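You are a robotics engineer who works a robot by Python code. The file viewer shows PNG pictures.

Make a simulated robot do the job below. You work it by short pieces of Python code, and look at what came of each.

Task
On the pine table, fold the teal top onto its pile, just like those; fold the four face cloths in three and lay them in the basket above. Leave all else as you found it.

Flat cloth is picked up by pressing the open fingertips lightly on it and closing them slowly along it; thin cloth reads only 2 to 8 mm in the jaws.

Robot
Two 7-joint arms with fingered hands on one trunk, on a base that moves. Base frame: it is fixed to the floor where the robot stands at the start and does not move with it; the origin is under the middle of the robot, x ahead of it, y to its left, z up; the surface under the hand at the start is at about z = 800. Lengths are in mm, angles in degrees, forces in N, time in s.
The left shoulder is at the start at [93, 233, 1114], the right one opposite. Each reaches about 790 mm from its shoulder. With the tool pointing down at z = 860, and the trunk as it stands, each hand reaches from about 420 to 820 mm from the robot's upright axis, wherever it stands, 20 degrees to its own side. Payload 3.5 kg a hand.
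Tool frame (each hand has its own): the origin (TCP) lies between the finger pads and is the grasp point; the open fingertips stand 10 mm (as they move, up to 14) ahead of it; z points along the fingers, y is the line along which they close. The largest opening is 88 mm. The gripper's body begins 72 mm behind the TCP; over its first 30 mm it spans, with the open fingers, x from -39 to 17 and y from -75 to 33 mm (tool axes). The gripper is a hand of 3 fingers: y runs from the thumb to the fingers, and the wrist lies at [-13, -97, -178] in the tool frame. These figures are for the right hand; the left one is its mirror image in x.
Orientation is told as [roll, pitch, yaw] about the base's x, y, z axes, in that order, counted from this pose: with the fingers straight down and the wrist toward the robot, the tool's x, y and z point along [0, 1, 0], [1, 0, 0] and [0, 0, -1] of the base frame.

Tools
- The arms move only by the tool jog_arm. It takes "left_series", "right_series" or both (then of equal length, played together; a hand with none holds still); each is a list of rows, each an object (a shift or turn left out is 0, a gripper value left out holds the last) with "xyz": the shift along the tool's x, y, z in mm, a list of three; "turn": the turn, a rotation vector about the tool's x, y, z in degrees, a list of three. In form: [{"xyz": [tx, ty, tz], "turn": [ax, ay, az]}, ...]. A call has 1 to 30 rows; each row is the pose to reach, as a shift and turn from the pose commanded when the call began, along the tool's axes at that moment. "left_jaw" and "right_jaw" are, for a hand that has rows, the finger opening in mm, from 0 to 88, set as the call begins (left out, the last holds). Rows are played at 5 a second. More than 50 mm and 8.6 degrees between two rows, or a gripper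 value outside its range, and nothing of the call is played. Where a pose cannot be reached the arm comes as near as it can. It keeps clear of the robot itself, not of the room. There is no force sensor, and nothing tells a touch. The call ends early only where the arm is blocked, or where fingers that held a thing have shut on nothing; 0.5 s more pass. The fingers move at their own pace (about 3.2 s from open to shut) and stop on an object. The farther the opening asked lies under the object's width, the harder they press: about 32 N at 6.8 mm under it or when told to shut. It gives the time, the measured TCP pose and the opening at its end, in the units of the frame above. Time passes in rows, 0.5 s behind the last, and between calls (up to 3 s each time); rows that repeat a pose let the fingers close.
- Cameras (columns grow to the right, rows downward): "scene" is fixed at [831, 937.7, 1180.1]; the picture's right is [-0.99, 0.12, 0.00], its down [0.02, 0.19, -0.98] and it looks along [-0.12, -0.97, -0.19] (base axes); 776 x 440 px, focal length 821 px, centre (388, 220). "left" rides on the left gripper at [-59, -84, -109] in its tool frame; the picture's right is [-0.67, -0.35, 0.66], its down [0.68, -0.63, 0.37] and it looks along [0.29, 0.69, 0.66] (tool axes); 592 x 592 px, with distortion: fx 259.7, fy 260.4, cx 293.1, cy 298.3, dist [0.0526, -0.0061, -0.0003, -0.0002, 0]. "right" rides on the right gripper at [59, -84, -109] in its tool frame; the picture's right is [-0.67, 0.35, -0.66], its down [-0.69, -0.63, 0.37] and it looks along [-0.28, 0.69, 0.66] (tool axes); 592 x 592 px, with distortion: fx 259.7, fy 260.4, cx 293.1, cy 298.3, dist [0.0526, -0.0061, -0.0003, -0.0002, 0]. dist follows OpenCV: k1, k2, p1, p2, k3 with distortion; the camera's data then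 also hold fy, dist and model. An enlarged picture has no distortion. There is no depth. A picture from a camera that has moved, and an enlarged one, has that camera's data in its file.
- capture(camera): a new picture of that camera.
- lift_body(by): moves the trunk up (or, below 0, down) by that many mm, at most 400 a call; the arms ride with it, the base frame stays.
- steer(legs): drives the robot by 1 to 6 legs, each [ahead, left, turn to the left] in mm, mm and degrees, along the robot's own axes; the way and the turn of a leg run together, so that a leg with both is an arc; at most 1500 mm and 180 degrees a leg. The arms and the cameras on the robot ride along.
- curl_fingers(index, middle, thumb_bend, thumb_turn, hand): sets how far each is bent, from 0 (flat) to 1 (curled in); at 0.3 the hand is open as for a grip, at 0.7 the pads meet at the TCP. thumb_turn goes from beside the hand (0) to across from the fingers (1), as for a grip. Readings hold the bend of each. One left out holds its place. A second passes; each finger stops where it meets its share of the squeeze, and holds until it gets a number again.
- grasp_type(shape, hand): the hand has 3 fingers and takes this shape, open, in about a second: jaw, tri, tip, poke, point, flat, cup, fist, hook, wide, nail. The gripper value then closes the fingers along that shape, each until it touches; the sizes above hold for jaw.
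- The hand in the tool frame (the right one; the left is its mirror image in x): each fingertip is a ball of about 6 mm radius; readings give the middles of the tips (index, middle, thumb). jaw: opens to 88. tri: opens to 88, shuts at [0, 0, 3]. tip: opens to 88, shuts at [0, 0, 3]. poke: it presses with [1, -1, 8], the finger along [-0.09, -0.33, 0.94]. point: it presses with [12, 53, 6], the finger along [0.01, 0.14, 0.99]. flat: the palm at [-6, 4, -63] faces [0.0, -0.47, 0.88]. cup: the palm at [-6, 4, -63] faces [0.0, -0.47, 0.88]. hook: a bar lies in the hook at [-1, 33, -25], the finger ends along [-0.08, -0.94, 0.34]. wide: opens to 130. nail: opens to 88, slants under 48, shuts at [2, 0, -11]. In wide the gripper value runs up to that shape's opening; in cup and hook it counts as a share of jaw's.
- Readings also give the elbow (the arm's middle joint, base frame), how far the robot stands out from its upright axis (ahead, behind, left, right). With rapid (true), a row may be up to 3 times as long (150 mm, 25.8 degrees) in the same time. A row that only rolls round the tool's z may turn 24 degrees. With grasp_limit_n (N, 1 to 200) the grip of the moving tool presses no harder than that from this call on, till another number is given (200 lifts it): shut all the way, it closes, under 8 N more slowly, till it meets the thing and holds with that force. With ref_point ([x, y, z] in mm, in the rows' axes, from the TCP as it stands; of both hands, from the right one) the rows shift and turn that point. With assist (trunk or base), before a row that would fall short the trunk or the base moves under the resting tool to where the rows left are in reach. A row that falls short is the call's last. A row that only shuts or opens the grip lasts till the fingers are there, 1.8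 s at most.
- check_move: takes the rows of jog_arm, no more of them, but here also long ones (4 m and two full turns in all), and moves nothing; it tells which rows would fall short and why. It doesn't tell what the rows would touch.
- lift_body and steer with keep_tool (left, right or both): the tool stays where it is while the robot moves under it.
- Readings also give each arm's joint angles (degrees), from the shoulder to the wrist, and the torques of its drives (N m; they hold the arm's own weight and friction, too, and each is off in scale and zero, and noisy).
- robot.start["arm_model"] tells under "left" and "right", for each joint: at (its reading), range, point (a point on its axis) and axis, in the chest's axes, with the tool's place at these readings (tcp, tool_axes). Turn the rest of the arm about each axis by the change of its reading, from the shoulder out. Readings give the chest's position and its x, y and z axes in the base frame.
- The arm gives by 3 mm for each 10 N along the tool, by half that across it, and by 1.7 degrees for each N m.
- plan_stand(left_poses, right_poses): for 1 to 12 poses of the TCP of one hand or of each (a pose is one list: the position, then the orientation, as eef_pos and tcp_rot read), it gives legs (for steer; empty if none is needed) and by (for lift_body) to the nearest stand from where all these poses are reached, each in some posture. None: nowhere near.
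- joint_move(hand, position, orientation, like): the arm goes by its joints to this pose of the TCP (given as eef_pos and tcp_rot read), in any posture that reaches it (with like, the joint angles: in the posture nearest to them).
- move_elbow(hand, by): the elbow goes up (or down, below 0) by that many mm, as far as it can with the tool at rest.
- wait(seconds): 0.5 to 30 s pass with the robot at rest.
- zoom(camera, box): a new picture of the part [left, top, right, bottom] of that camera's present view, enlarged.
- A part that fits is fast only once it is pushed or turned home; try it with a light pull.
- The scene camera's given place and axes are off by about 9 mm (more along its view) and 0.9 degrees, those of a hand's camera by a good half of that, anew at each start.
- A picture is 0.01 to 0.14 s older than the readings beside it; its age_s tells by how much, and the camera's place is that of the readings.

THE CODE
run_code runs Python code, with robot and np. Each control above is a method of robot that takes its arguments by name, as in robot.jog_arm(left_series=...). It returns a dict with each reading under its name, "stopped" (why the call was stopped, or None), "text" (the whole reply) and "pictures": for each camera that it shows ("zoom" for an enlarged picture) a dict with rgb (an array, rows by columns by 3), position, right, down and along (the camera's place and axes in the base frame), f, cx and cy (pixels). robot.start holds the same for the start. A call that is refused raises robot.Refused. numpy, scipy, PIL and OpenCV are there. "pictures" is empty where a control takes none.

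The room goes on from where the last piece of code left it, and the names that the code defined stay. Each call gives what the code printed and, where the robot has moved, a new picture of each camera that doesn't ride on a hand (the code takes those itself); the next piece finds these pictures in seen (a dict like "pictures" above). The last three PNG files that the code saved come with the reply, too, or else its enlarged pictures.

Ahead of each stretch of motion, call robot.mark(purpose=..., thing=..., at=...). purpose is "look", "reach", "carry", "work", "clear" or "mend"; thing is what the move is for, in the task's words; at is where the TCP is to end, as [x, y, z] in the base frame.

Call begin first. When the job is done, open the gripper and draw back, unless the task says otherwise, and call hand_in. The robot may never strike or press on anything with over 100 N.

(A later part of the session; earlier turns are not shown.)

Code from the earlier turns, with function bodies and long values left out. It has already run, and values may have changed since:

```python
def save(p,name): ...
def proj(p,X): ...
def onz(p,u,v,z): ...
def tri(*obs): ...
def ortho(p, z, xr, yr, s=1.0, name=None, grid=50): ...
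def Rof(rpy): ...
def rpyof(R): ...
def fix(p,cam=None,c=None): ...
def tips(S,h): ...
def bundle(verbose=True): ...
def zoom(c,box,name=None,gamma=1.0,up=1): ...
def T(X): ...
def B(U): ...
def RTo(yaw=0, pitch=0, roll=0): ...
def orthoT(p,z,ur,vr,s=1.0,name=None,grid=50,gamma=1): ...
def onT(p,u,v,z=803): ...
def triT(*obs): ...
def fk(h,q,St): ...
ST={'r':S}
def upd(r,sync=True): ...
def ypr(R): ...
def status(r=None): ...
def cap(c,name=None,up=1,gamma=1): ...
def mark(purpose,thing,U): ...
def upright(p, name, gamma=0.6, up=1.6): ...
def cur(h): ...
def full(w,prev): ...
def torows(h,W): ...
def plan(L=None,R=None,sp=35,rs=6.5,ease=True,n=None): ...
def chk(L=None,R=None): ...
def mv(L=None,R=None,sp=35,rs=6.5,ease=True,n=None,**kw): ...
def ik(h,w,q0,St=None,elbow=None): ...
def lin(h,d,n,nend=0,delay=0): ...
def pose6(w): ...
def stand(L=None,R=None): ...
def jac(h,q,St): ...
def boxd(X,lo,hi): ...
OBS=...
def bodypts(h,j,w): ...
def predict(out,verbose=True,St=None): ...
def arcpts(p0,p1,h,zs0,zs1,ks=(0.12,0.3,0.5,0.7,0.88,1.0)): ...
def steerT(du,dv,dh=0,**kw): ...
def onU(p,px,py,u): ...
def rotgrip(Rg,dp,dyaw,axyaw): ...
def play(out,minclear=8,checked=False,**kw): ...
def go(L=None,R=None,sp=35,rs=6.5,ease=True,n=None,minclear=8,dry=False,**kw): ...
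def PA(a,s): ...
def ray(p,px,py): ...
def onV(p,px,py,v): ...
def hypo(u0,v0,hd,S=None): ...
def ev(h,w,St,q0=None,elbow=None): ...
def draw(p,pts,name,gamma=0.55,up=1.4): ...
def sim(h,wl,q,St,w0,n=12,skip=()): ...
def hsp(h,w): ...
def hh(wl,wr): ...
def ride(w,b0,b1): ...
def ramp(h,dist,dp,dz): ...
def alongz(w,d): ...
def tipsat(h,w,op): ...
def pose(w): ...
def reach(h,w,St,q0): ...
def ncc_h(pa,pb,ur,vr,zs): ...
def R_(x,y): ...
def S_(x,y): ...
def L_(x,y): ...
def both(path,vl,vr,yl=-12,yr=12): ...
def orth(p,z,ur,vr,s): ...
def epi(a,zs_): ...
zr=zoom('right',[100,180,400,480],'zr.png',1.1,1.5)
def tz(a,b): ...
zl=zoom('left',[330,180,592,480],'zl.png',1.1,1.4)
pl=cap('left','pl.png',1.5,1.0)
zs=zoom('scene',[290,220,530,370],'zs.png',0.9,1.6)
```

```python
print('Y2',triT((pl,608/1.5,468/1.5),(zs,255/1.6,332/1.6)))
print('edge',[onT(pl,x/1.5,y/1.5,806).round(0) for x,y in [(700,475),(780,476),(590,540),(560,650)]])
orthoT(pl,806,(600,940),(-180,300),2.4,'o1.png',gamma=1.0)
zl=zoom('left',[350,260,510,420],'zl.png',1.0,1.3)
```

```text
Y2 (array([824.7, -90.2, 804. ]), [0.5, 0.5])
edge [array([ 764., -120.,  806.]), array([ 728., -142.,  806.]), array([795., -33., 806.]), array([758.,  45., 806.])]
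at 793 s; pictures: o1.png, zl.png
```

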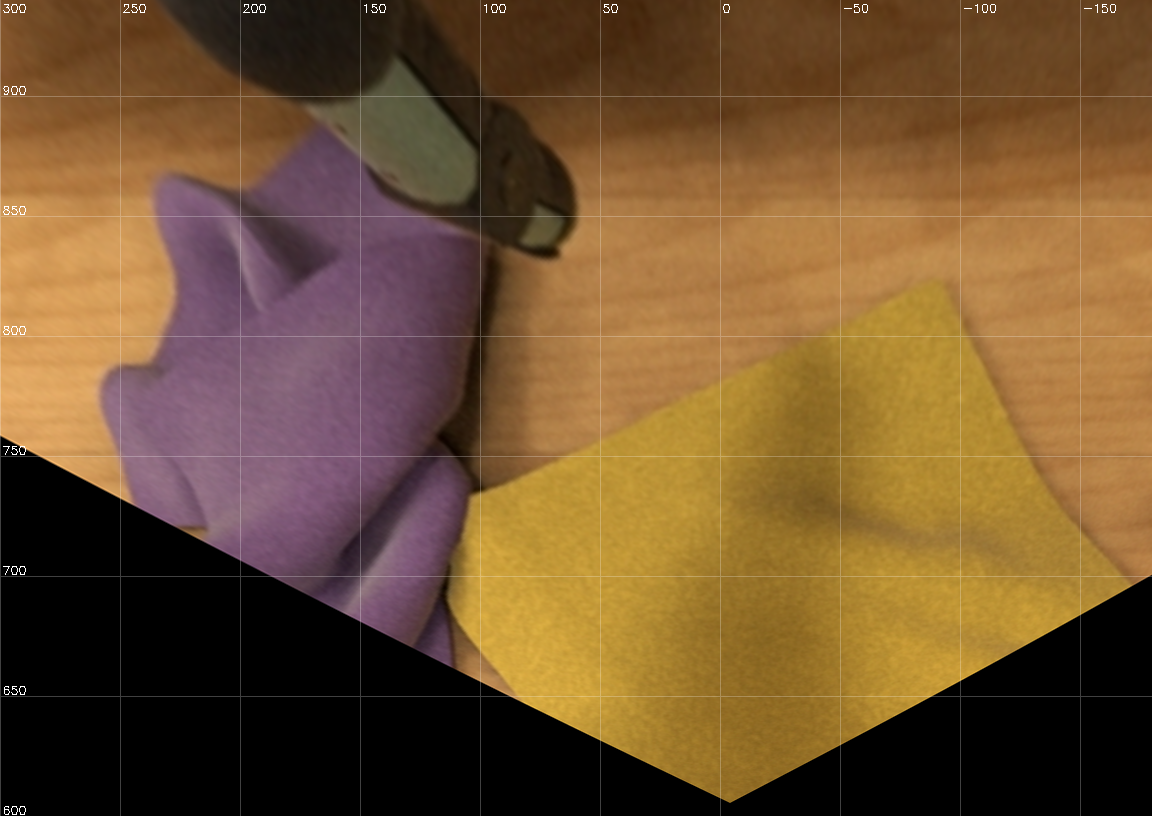

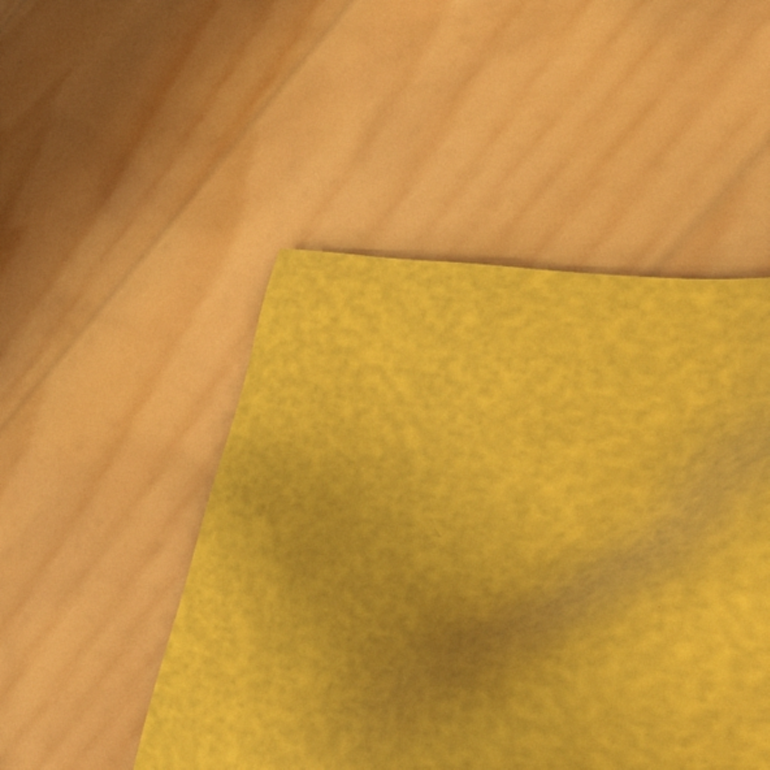

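```python
OBS['purple']=([615,95,800],[890,265,850])
GL=(789,-75.7,810.3,-52,1,0)
mark('reach','second corner of the yellow face cloth',GL[:3])
print(hh(GL,cur('right')))
go(L=[(765,-55,920,-38,3,0),(789,-75.7,838,-52,1,0)],sp=[30,22],lj=33)
print([T(t).round(1) for t in tips(ST['r'],'left')])
zl=zoom('left',[190,280,420,510],'zl.png',1.0,1.4)
pts=[T(t)*[1,1,0]+[0,0,804.5] for t in tips(ST['r'],'left')]
draw(zl,pts,'zl.png',1.0,1.4)
```

```text
(136, 17, 3, 'shelf', 127)
left clear {'shelf': 85, 'table': 83, 'bfront': 107, 'bleft': 110, 'purple': 95} end elbow [498. 169. 989.] q [ 56  15 -32  66  69 -74   4] lim 36 err 0
t 795.1 stopped None base [193.3 -89. ] 0.2 chest [ 204.1  -90.7 1166.9] bow 7.0 travel [-243.0, 211.0] out [640.0, 250.0, 340.0, 440.0]
  left [789.2 -75.  838.2] [-52.    1.1  -0.3] w 33.9 elbow [497.2 172.4 988. ] q [ 55  16 -32  68  69 -75   5]
  right [ 636.  -206.4  844.9] [ 1.7 21.9 -0.2] w 0.0 elbow [ 333.7 -461.7  905. ] q [ 19  31 -44 127   9 -92  85]
[array([798.5, -95.9, 835.9]), array([809.8, -86.5, 835.7]), array([773.9, -56.7, 835. ])]
at 795 s; pictures: scene, zl.png
```

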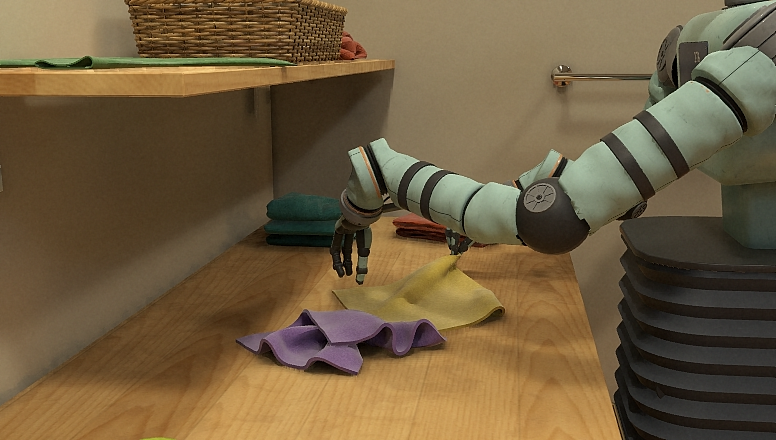

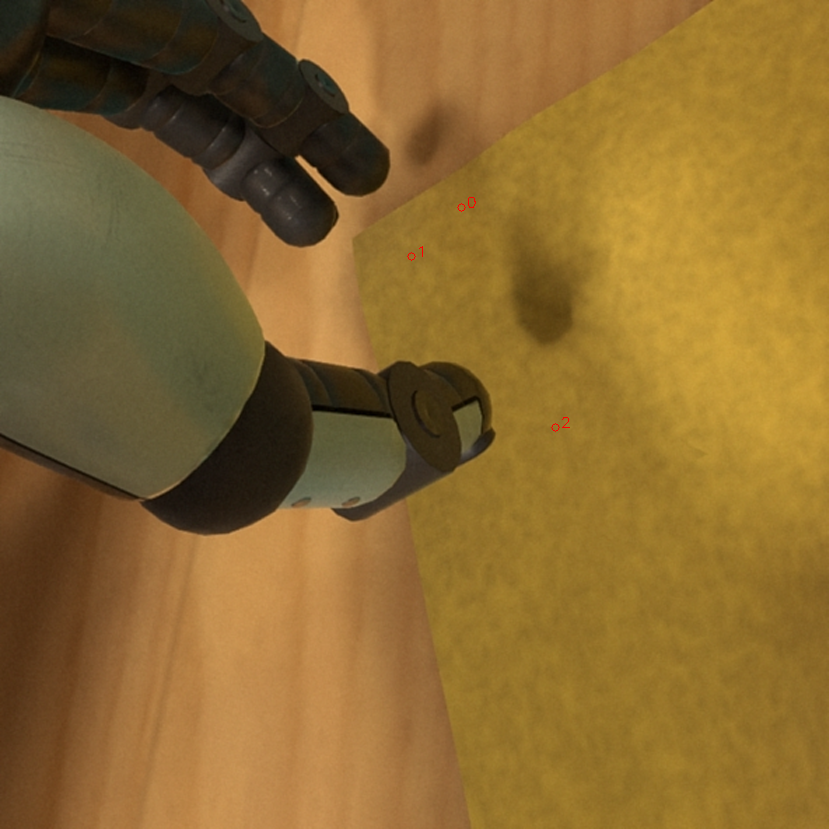

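```python
go(L=[(790,-77.5,810.3,-52,1,0)],sp=9,quiet=True)
print([T(t).round(1) for t in tips(ST['r'],'left')])
play({'left':lin('left',[0,0,-1,0,0],6,2)},lj=0,lim=18,quiet=True)
mark('work','yellow face cloth: lift by two corners',(745,12,1085))
go(L=[(786,-70,835,-50,3,0),(775,-52,900,-40,8,0)],R=[(640,-206,862,2,20,0),(662,-204,912,4,16,0)],sp=[14,22])
zs=zoom('scene',[230,180,530,390],'zs.png',0.9,1.6)
pl=cap('left','pl.png',1.3,1.0)
```

```text
left clear {'shelf': 108, 'table': 55, 'purple': 81} end elbow [495. 162. 983.] q [ 55  14 -32  62  67 -69   0] lim 36 err 0
[array([799.4, -97.6, 810.5]), array([810.6, -88.1, 810.3]), array([775. , -57.5, 808.6])]
left clear {'shelf': 102, 'table': 62, 'purple': 83} end elbow [479. 208. 975.] q [ 50  21 -29  88  61 -80  26] lim 37 err 0
right clear {'table': 54, 'rust': 100} end elbow [ 384. -436.  915.] q [  28   27  -32  128   34 -107   79] lim 15 err 0
t 802.1 stopped None base [193.3 -89. ] 0.2 chest [ 204.   -90.4 1167. ] bow 7.0 travel [-243.0, 211.0] out [620.0, 250.0, 370.0, 420.0]
  left [775.1 -50.7 900.2] [-40.1   7.7   0. ] w 0.0 elbow [479.4 211.1 975. ] q [ 50  22 -28  89  62 -81  27]
  right [ 661.6 -203.4  912.1] [ 3.7 16.2  0.1] w 0.0 elbow [ 381.9 -433.   912. ] q [  27   26  -32  129   33 -109   79]
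at 802 s; pictures: scene, zs.png, pl.png
```

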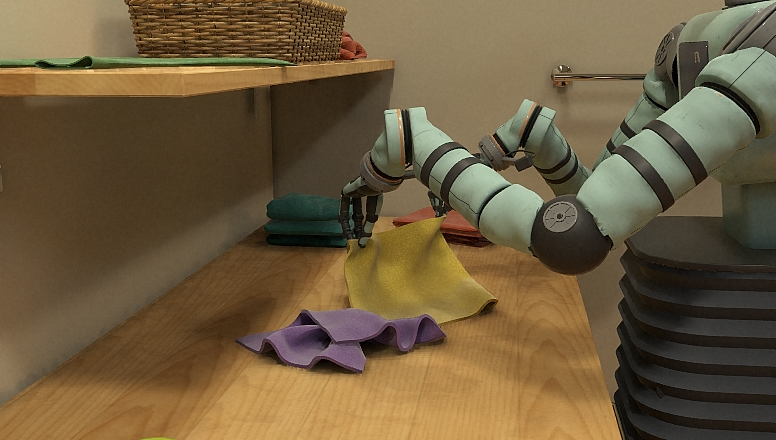

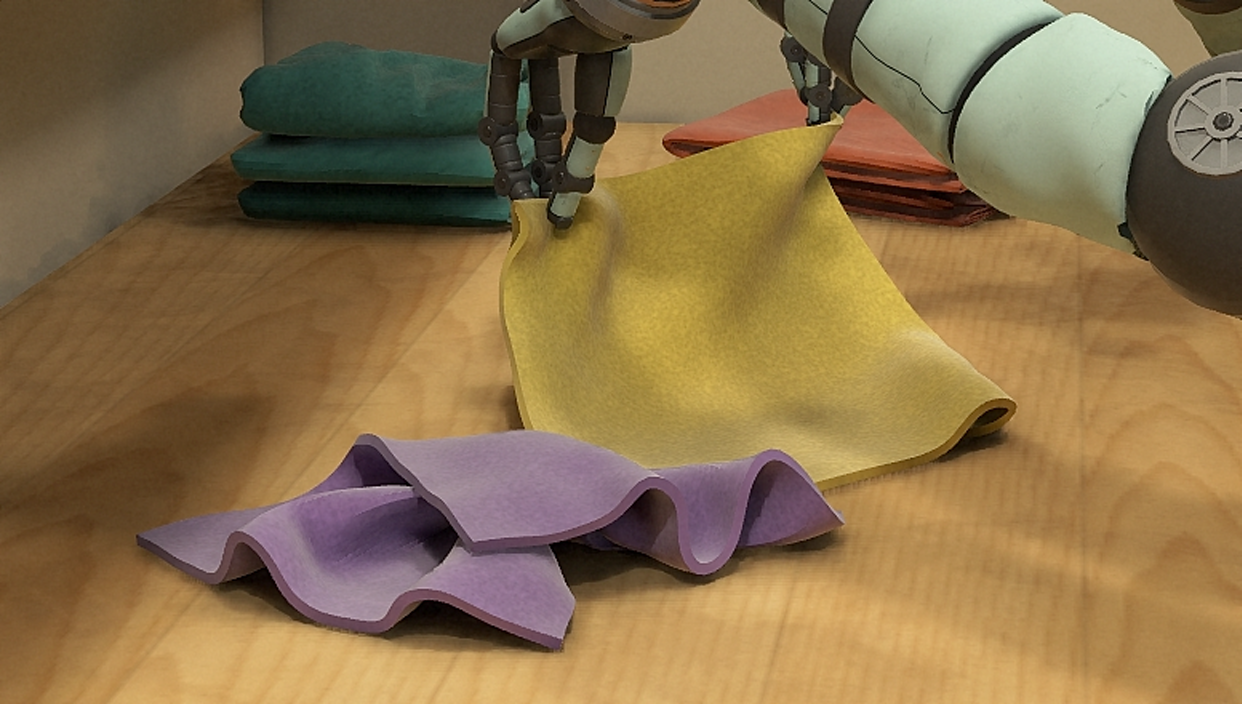

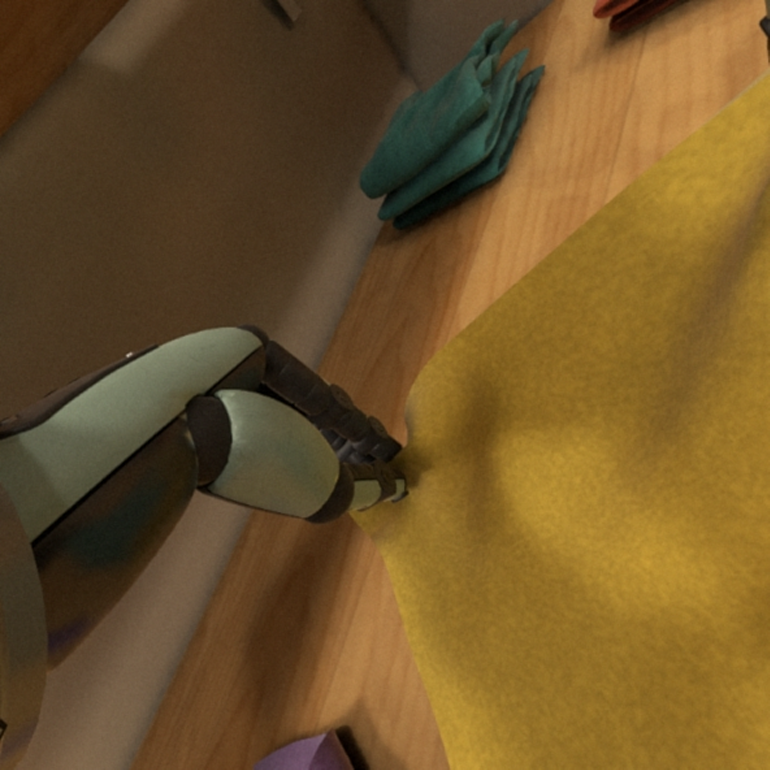

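```python
Lw=[(760,-18,995,-24,10,0),(745,8,1075,-8,13,0)]
Rw=[(705,-204,1008,6,14,0),(745,-200,1088,8,13,0)]
go(L=Lw,R=Rw,sp=26)
```

```text
left clear {'shelf': 38, 'table': 105, 'bfront': 54, 'bleft': 64, 'purple': 114} end elbow [ 513.  215. 1023.] q [  59   25  -20  112   68 -129   82] lim 32 err 0
right clear {'shelf': 39, 'table': 52, 'rust': 67, 'bfront': 51, 'bright': 86} end elbow [ 510. -364. 1006.] q [  57   18  -11  113   67 -136   78] lim 15 err 0
t 804.8 stopped None base [193.3 -89. ] 0.2 chest [ 204.6  -90.2 1167.2] bow 7.0 travel [-243.0, 211.0] out [580.0, 250.0, 370.0, 330.0]
  left [ 744.8    8.4 1075. ] [-7.9 13.2 -0.1] w 0.0 elbow [ 511.6  214.7 1022. ] q [  59   24  -20  113   68 -130   83]
  right [ 745.3 -199.3 1087.7] [ 7.9 13.2  0. ] w 0.0 elbow [ 510.2 -359.8 1005. ] q [  57   17  -11  114   67 -138   78]
at 805 s; pictures: scene
```

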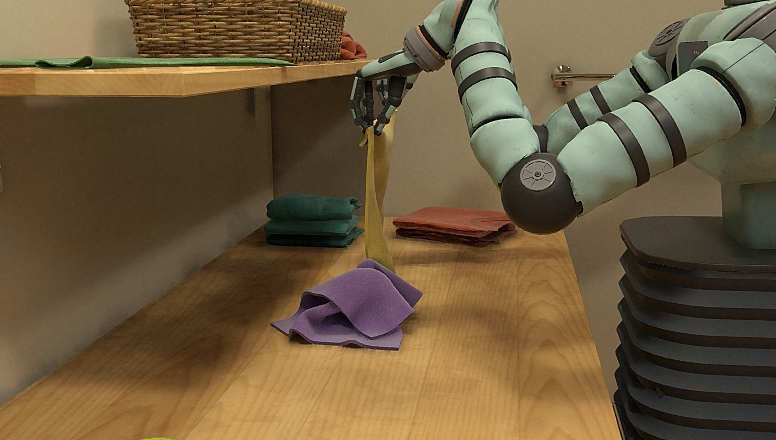

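```python
zs=zoom('scene',[290,90,470,380],'zs.png',0.9,2.0)
pl=cap('left','pl.png',1.5,0.9);pr=cap('right','pr.png',1.5,0.9)
```

```text
at 807 s; pictures: zs.png, pl.png, pr.png
```

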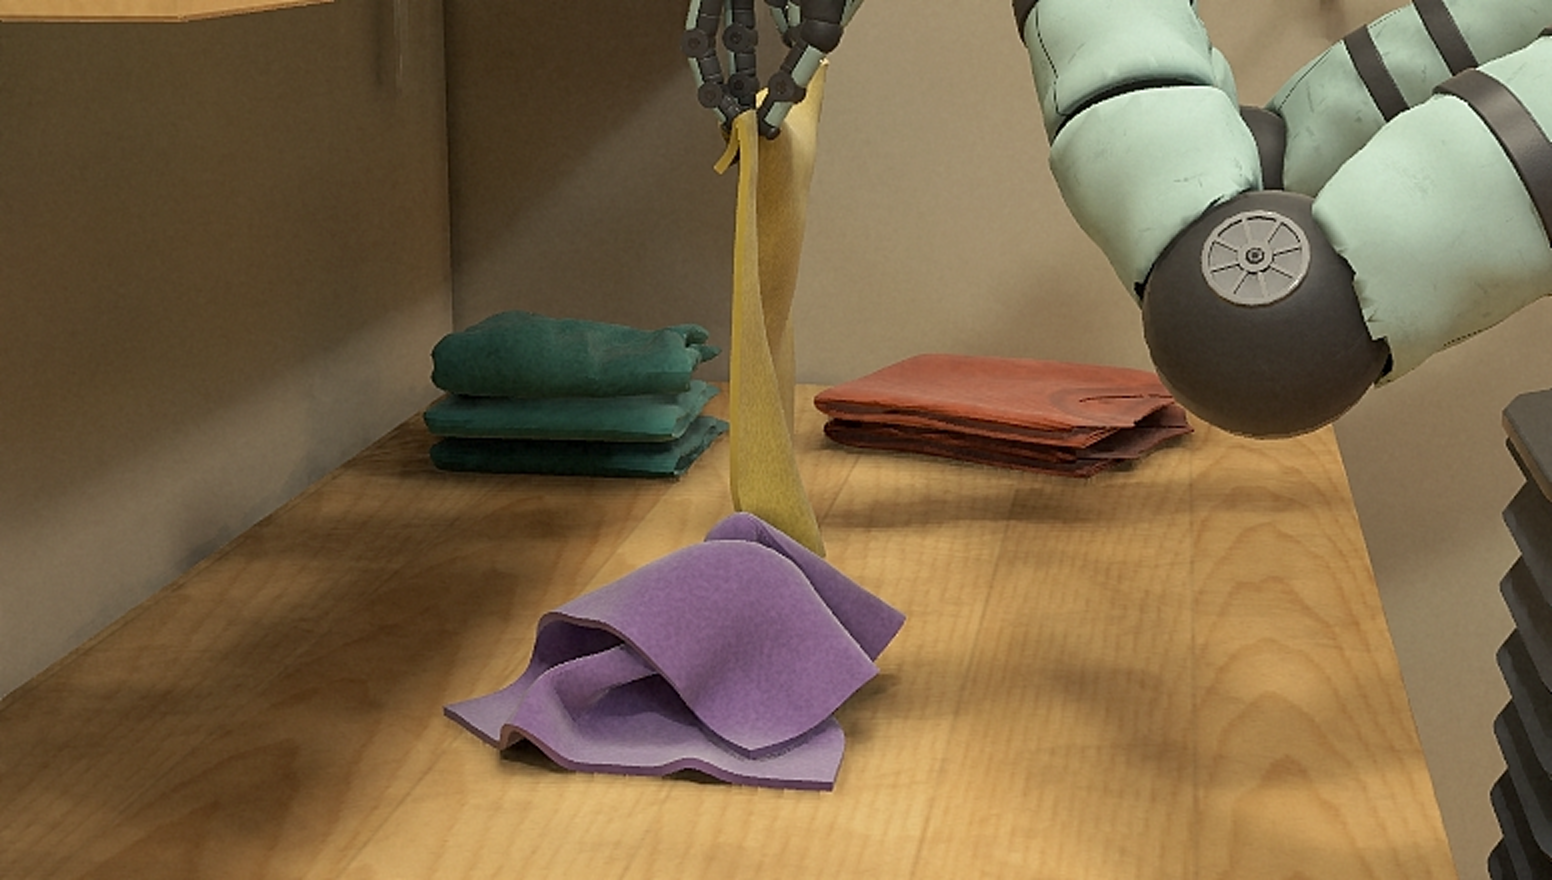

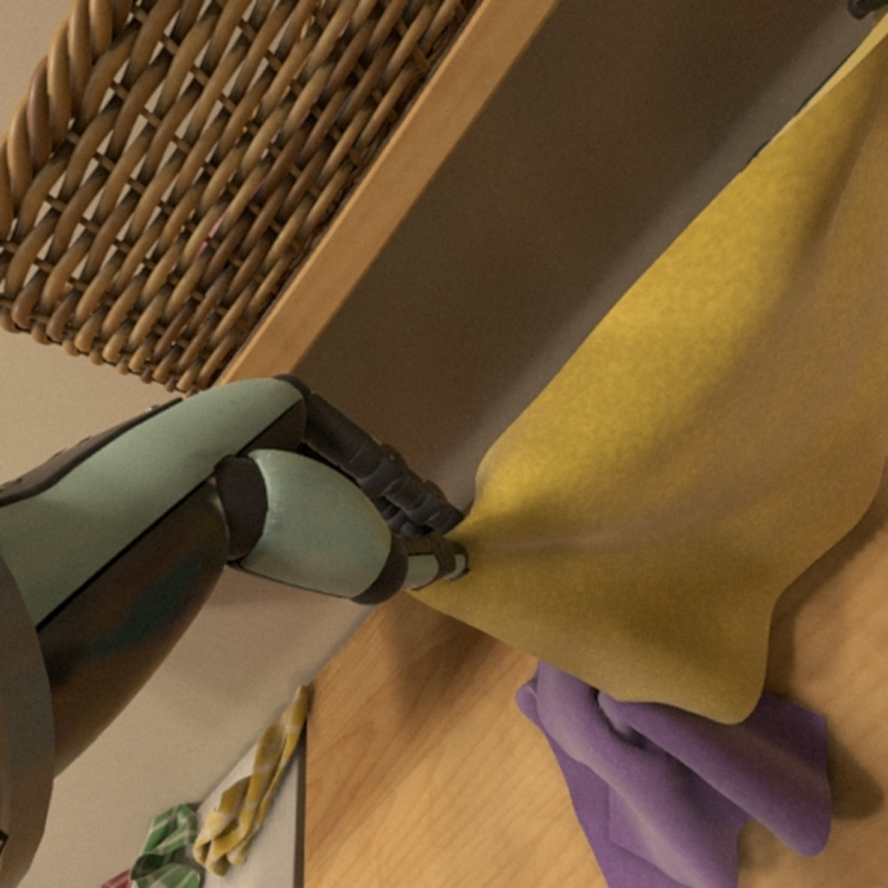

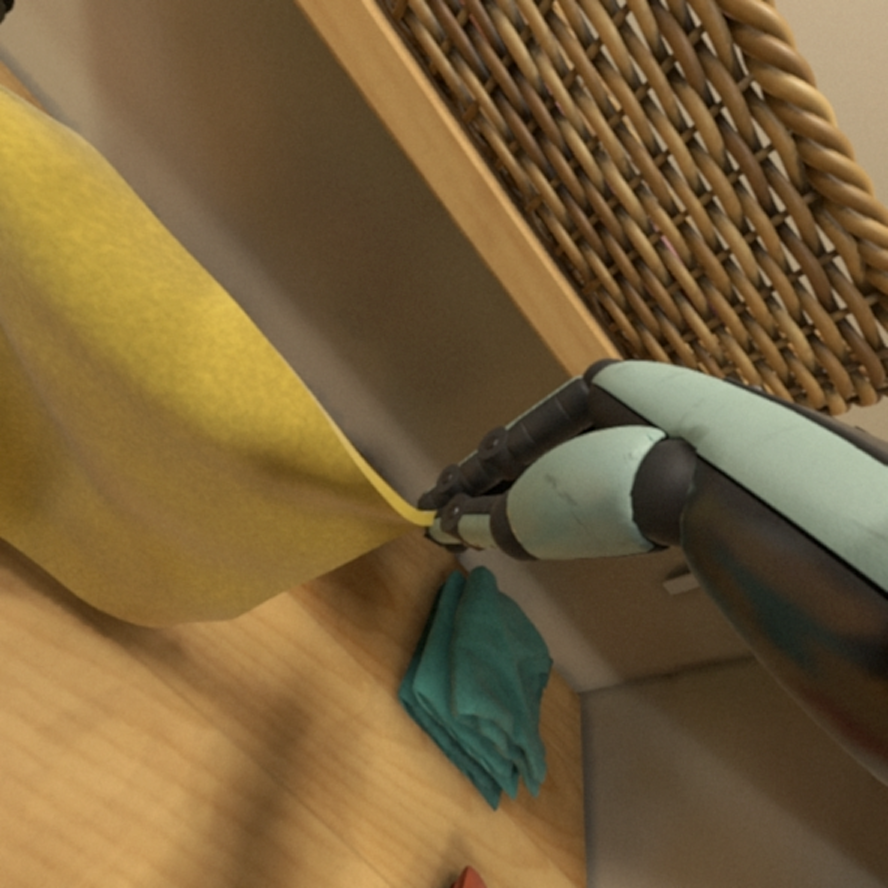

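```python
z1=zoom('left',[330,400,560,592],'z1.png',1.2,1.8)
z2=zoom('scene',[335,235,425,320],'z2.png',0.8,1.6)
z3=zoom('right',[240,290,350,400],'z3.png',0.8,1.4)
print([T(t).round(1) for t in tips(ST['r'],'right')],[T(t).round(1) for t in tips(ST['r'],'left')])
```

```text
[array([ 749.6, -191.6, 1084.8]), array([ 745.5, -205.7, 1085.3]), array([ 745.4, -199.8, 1085.6])] [array([ 746.9,    4.1, 1071. ]), array([ 750.1,   16.7, 1071.6]), array([ 735.8,   11.1, 1069.8])]
at 808 s; pictures: z1.png, z2.png, z3.png
```

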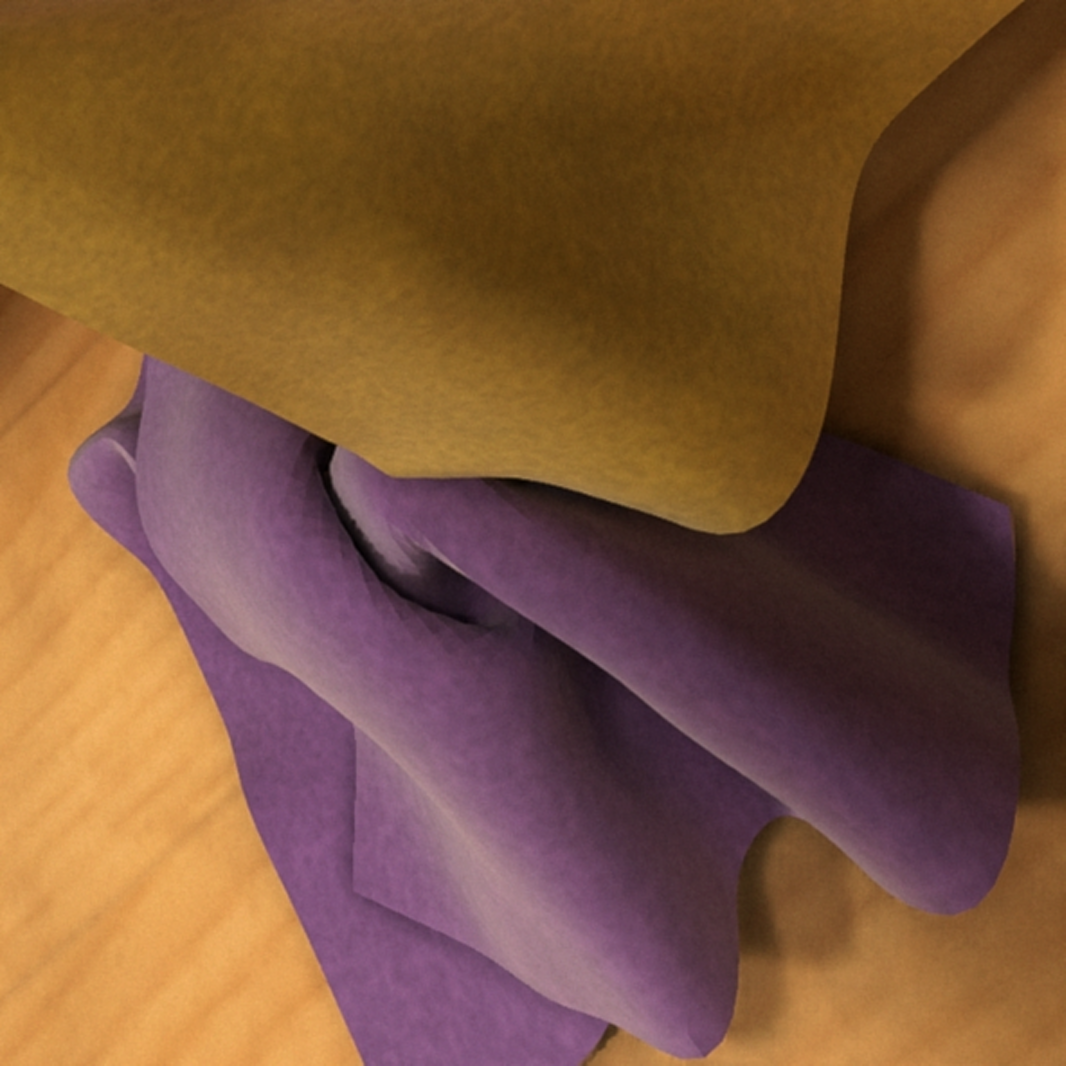

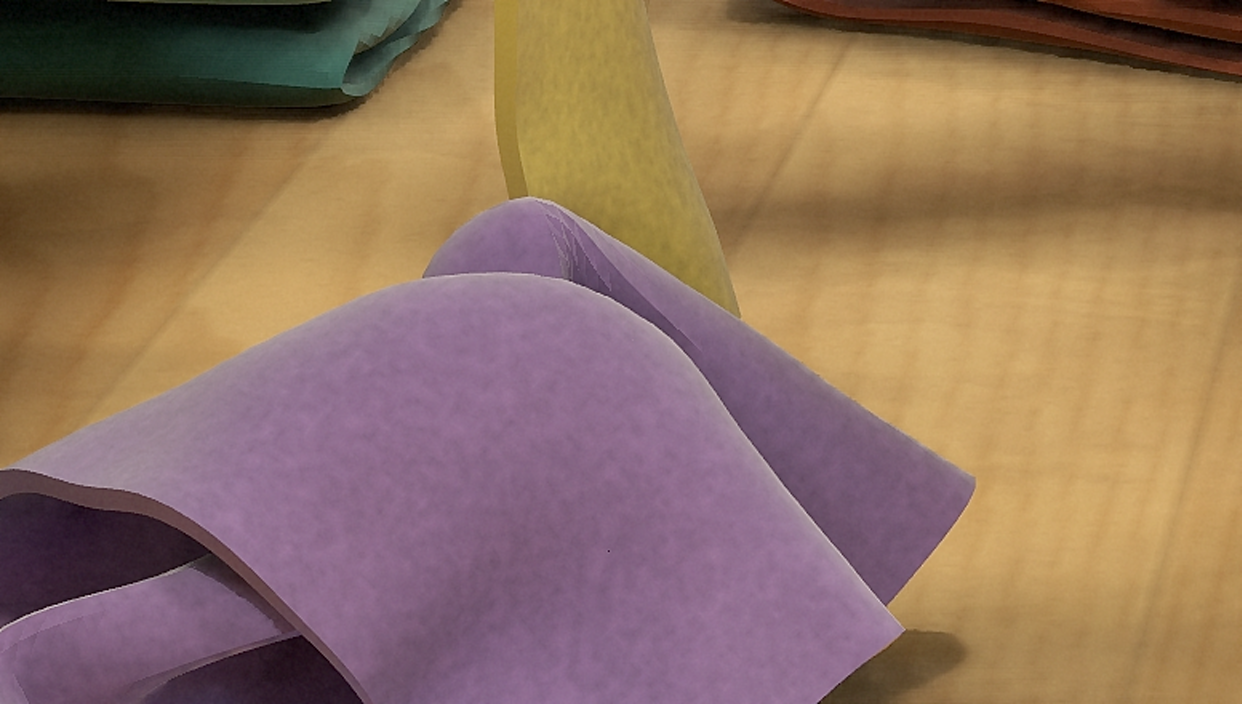

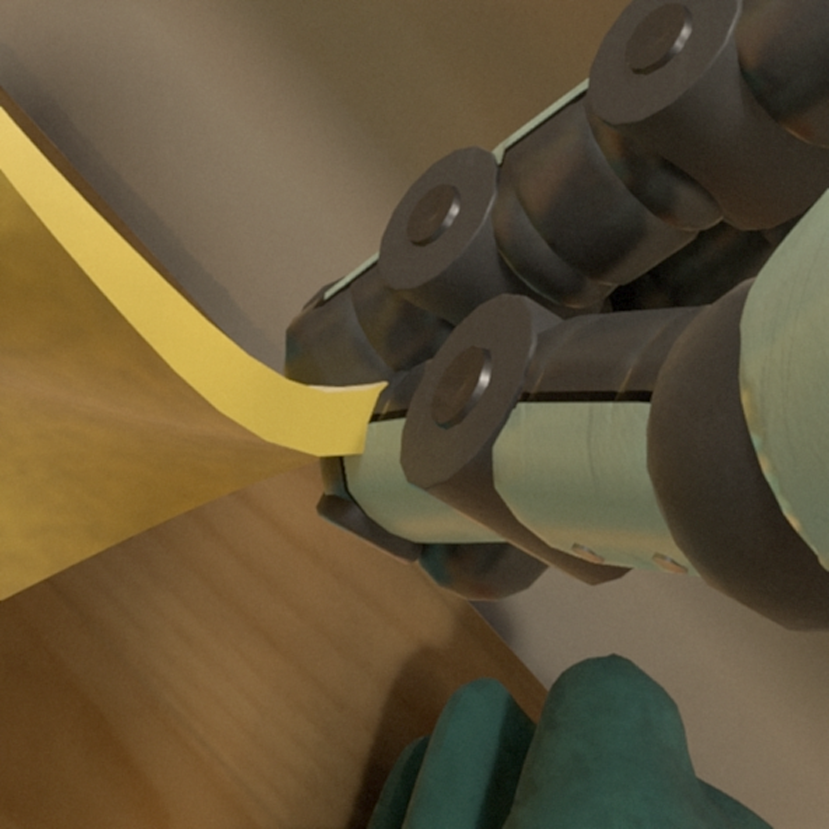

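```python
mark('mend','free the yellow face cloth from the purple one',(705,50,1150))
go(L=[(705,50,1150,-8,22,0)],R=[(705,-156,1163,8,22,0)],sp=24)
```

```text
left clear {'shelf': 47, 'bfront': 60, 'bleft': 66} end elbow [ 515.  244. 1042.] q [  61   30  -12  126   81 -141   91] lim 18 err 0
right clear {'shelf': 48, 'rust': 109, 'bfront': 59, 'bright': 96} end elbow [ 526. -304. 1029.] q [  65    8  -11  120   72 -157   92] lim 6 err 0
t 809.6 stopped None base [193.3 -89. ] 0.2 chest [ 204.4  -89.8 1167.1] bow 7.0 travel [-243.0, 211.0] out [540.0, 250.0, 400.0, 310.0]
  left [ 704.6   51.  1149.5] [-8.2 22.1 -0. ] w 0.0 elbow [ 514.2  243.3 1042. ] q [  60   30  -11  127   82 -142   91]
  right [ 704.6 -155.1 1163.3] [ 7.9 22.   0. ] w 0.0 elbow [ 534.6 -331.4 1045. ] q [  67   14  -15  121   79 -157  100]
at 810 s; pictures: scene
```

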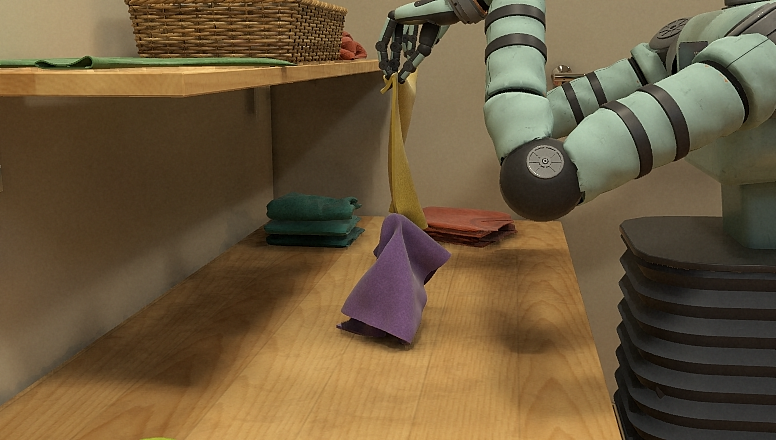

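```python
zs=zoom('scene',[300,160,500,380],'zs.png',0.9,1.8)
pl=cap('left','pl.png',1.5,0.9)
```

```text
at 810 s; pictures: zs.png, pl.png
```

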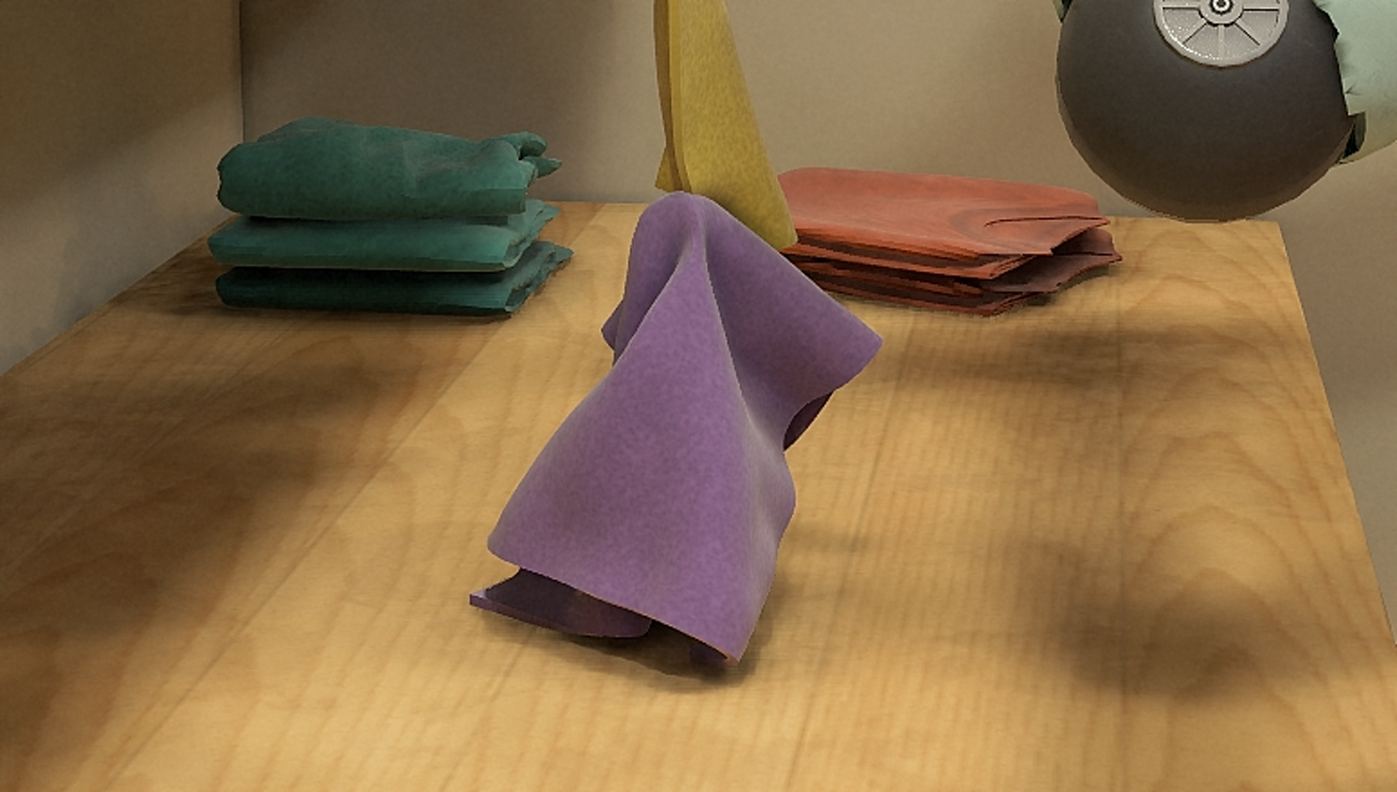

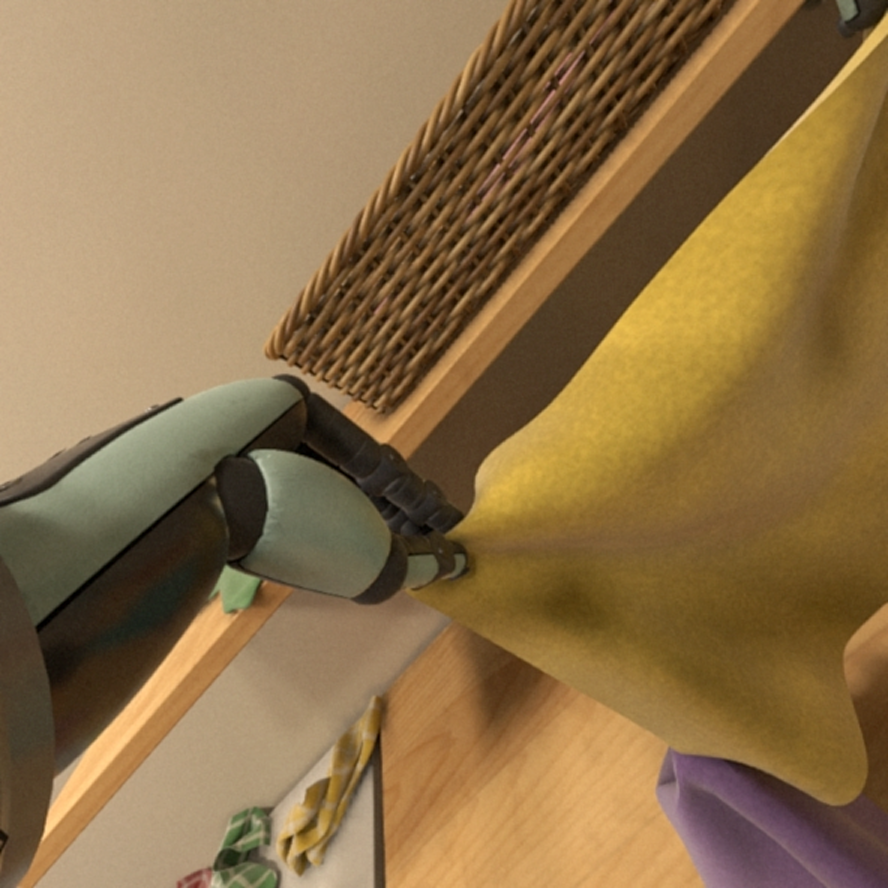

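```python
z2=zoom('scene',[365,195,445,255],'z2.png',0.7,1.7)
z1=zoom('left',[420,470,590,592],'z1.png',1.3,1.6)
pr=cap('right','pr.png',1.5,0.9)
```

```text
at 810 s; pictures: z2.png, z1.png, pr.png
```

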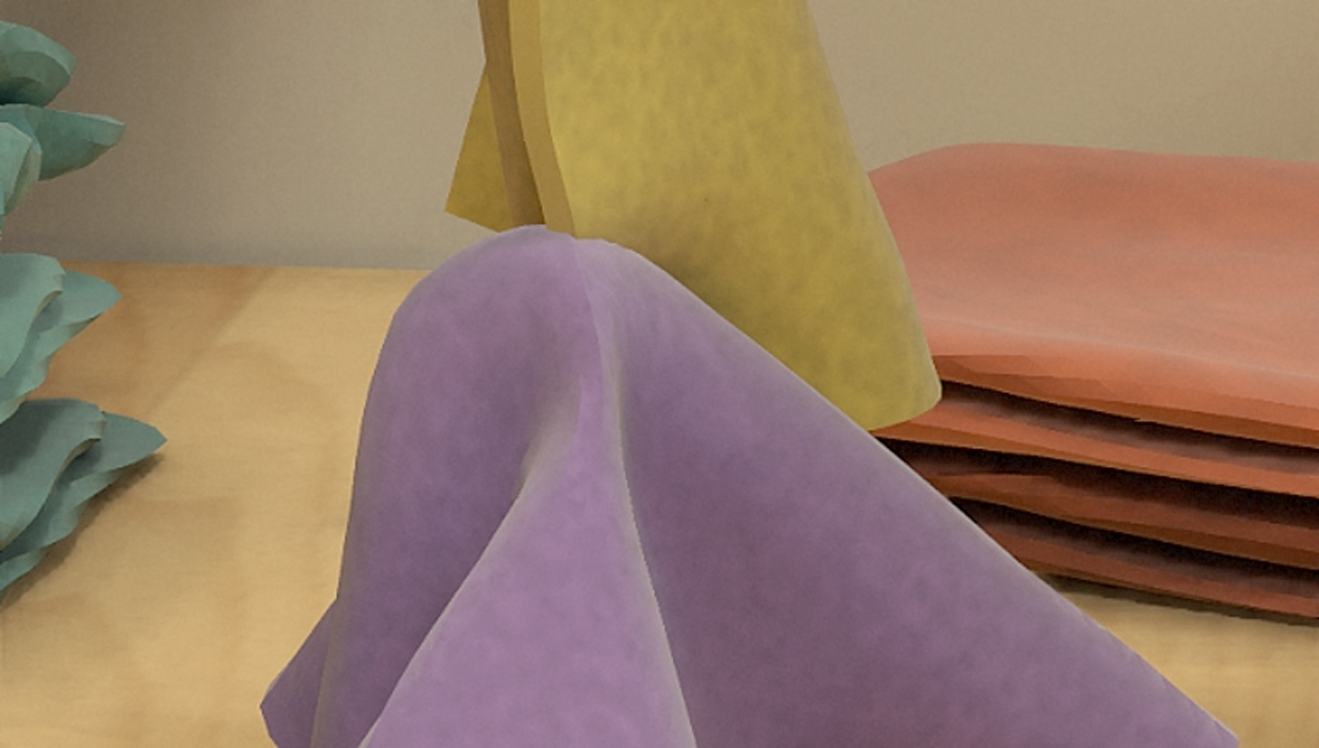

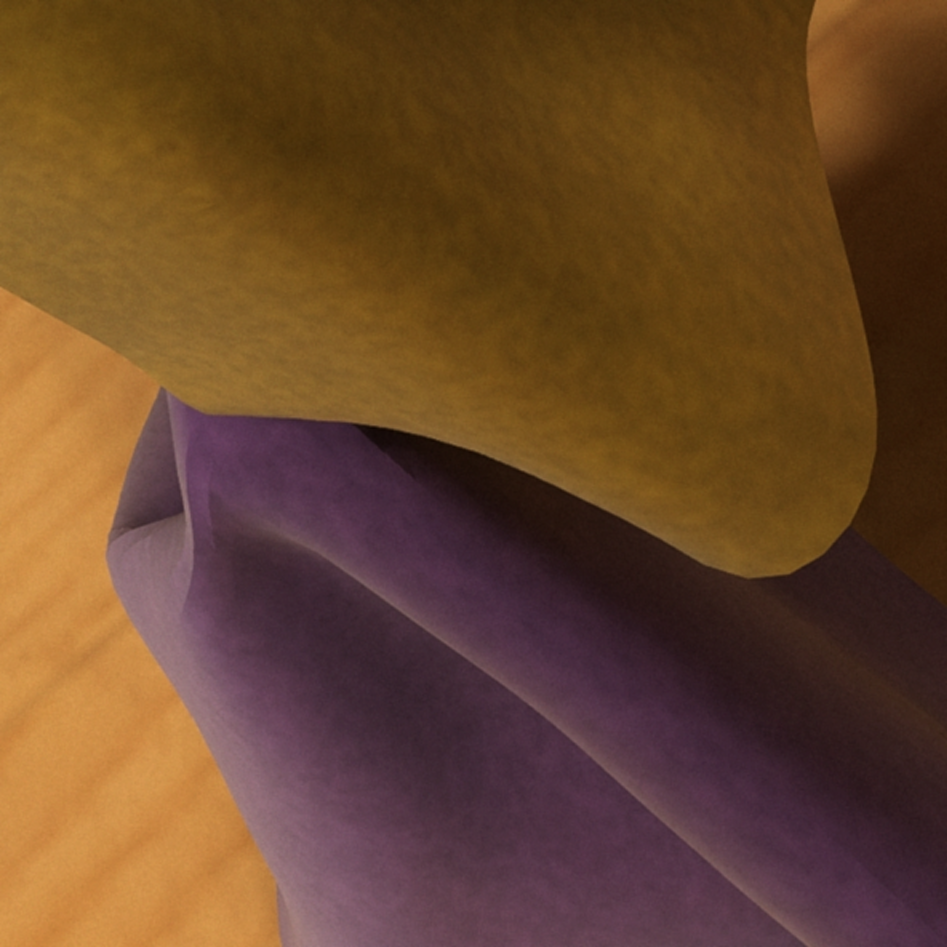

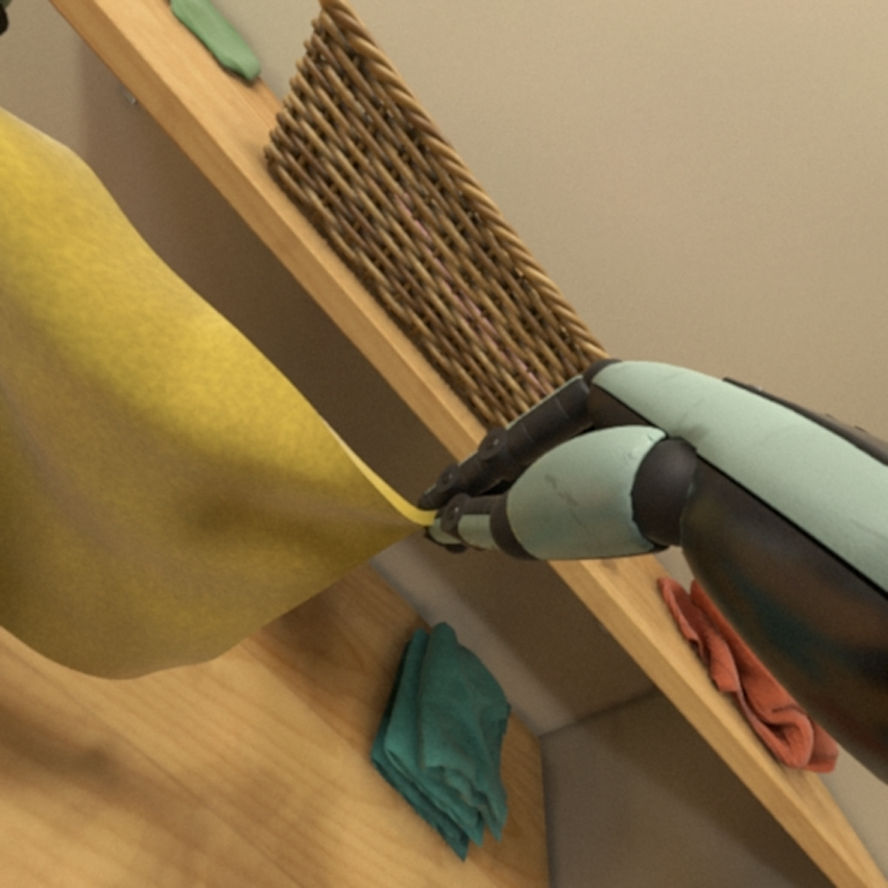

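```python
print('RB',[onV(z2,447/1.7,210/1.7,v).round(0) for v in (-130,-160)],'snag',triT((z2,570/1.7,238/1.7),(z1,205/1.6,413/1.6)),'lobe',triT((z2,935/1.7,405/1.7),(z1,800/1.6,570/1.6)))
OBS['purple']=([640,40,800],[830,200,860])
Lw=[(745,5,1075,-8,15,0),(768,-40,1034,-8,12,0),(742,-52,994,-8,16,0),(680,-52,944,-8,18,0),(626,-52,896,-8,14,0),(602,-52,873,-8,10,0)]
Rw=[(745,-203,1093,8,15,0),(768,-250,1052,8,12,0),(742,-264,1012,8,16,0),(680,-264,963,8,18,0),(626,-264,916,8,14,0),(602,-264,894,8,6,0)]
go(L=Lw,R=Rw,sp=22,rs=5,dry=True)
```

```text
RB [array([ 741., -130.,  926.]), array([ 745., -160.,  920.])] snag (array([696.2,  72.8, 963.4]), [1.1, 1.1]) lobe (array([660.9,  31.8, 937.8]), [1.0, 1.0])
left clear {'shelf': 29, 'table': 41, 'bfront': 50, 'bleft': 67, 'purple': 109} end elbow [385. 217. 902.] q [  30   20  -48  126   33 -117   90] lim 17 err 0
right clear {'shelf': 20, 'table': 63, 'rust': 77, 'bfront': 40, 'bright': 49} end elbow [ 318. -457.  899.] q [  15   28  -19  138   50 -114   68] lim 6 err 0
at 810 s; pictures: scene
```

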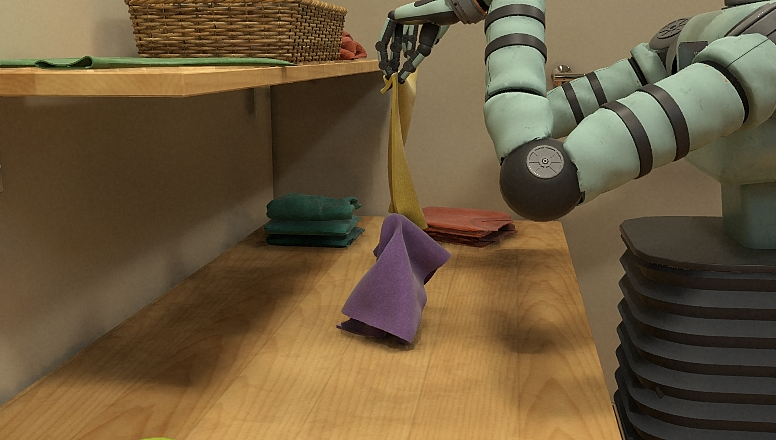

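```python
mark('mend','lay the snagged yellow face cloth down',(742,-52,994))
go(L=Lw[:3],R=Rw[:3],sp=22,rs=5)
zs=zoom('scene',[290,130,500,370],'zs.png',0.9,1.8)
pl=cap('left','pl.png',1.3,0.9);pr=cap('right','pr.png',1.3,0.9)
```

```text
left clear {'shelf': 29, 'table': 111, 'bfront': 50, 'bleft': 67} end elbow [490. 193. 981.] q [  53   19  -33  109   46 -112   80] lim 19 err 0
right clear {'shelf': 21, 'table': 92, 'rust': 77, 'bfront': 39, 'bright': 49} end elbow [ 447. -440.  962.] q [  41   29  -12  119   56 -111   63] lim 13 err 0
t 813.7 stopped None base [193.3 -89. ] 0.2 chest [ 204.2  -90.8 1167.1] bow 7.0 travel [-243.0, 211.0] out [580.0, 250.0, 350.0, 420.0]
  left [741.5 -51.6 994.3] [-8.  15.8  0.2] w 0.0 elbow [489.5 193.1 982. ] q [  52   19  -33  110   46 -114   81]
  right [ 741.  -264.2 1012.5] [ 7.9 16.1 -0.1] w 0.0 elbow [ 447.6 -442.1  963. ] q [  41   29  -12  120   57 -112   64]
at 814 s; pictures: scene, zs.png, pl.png, pr.png
```

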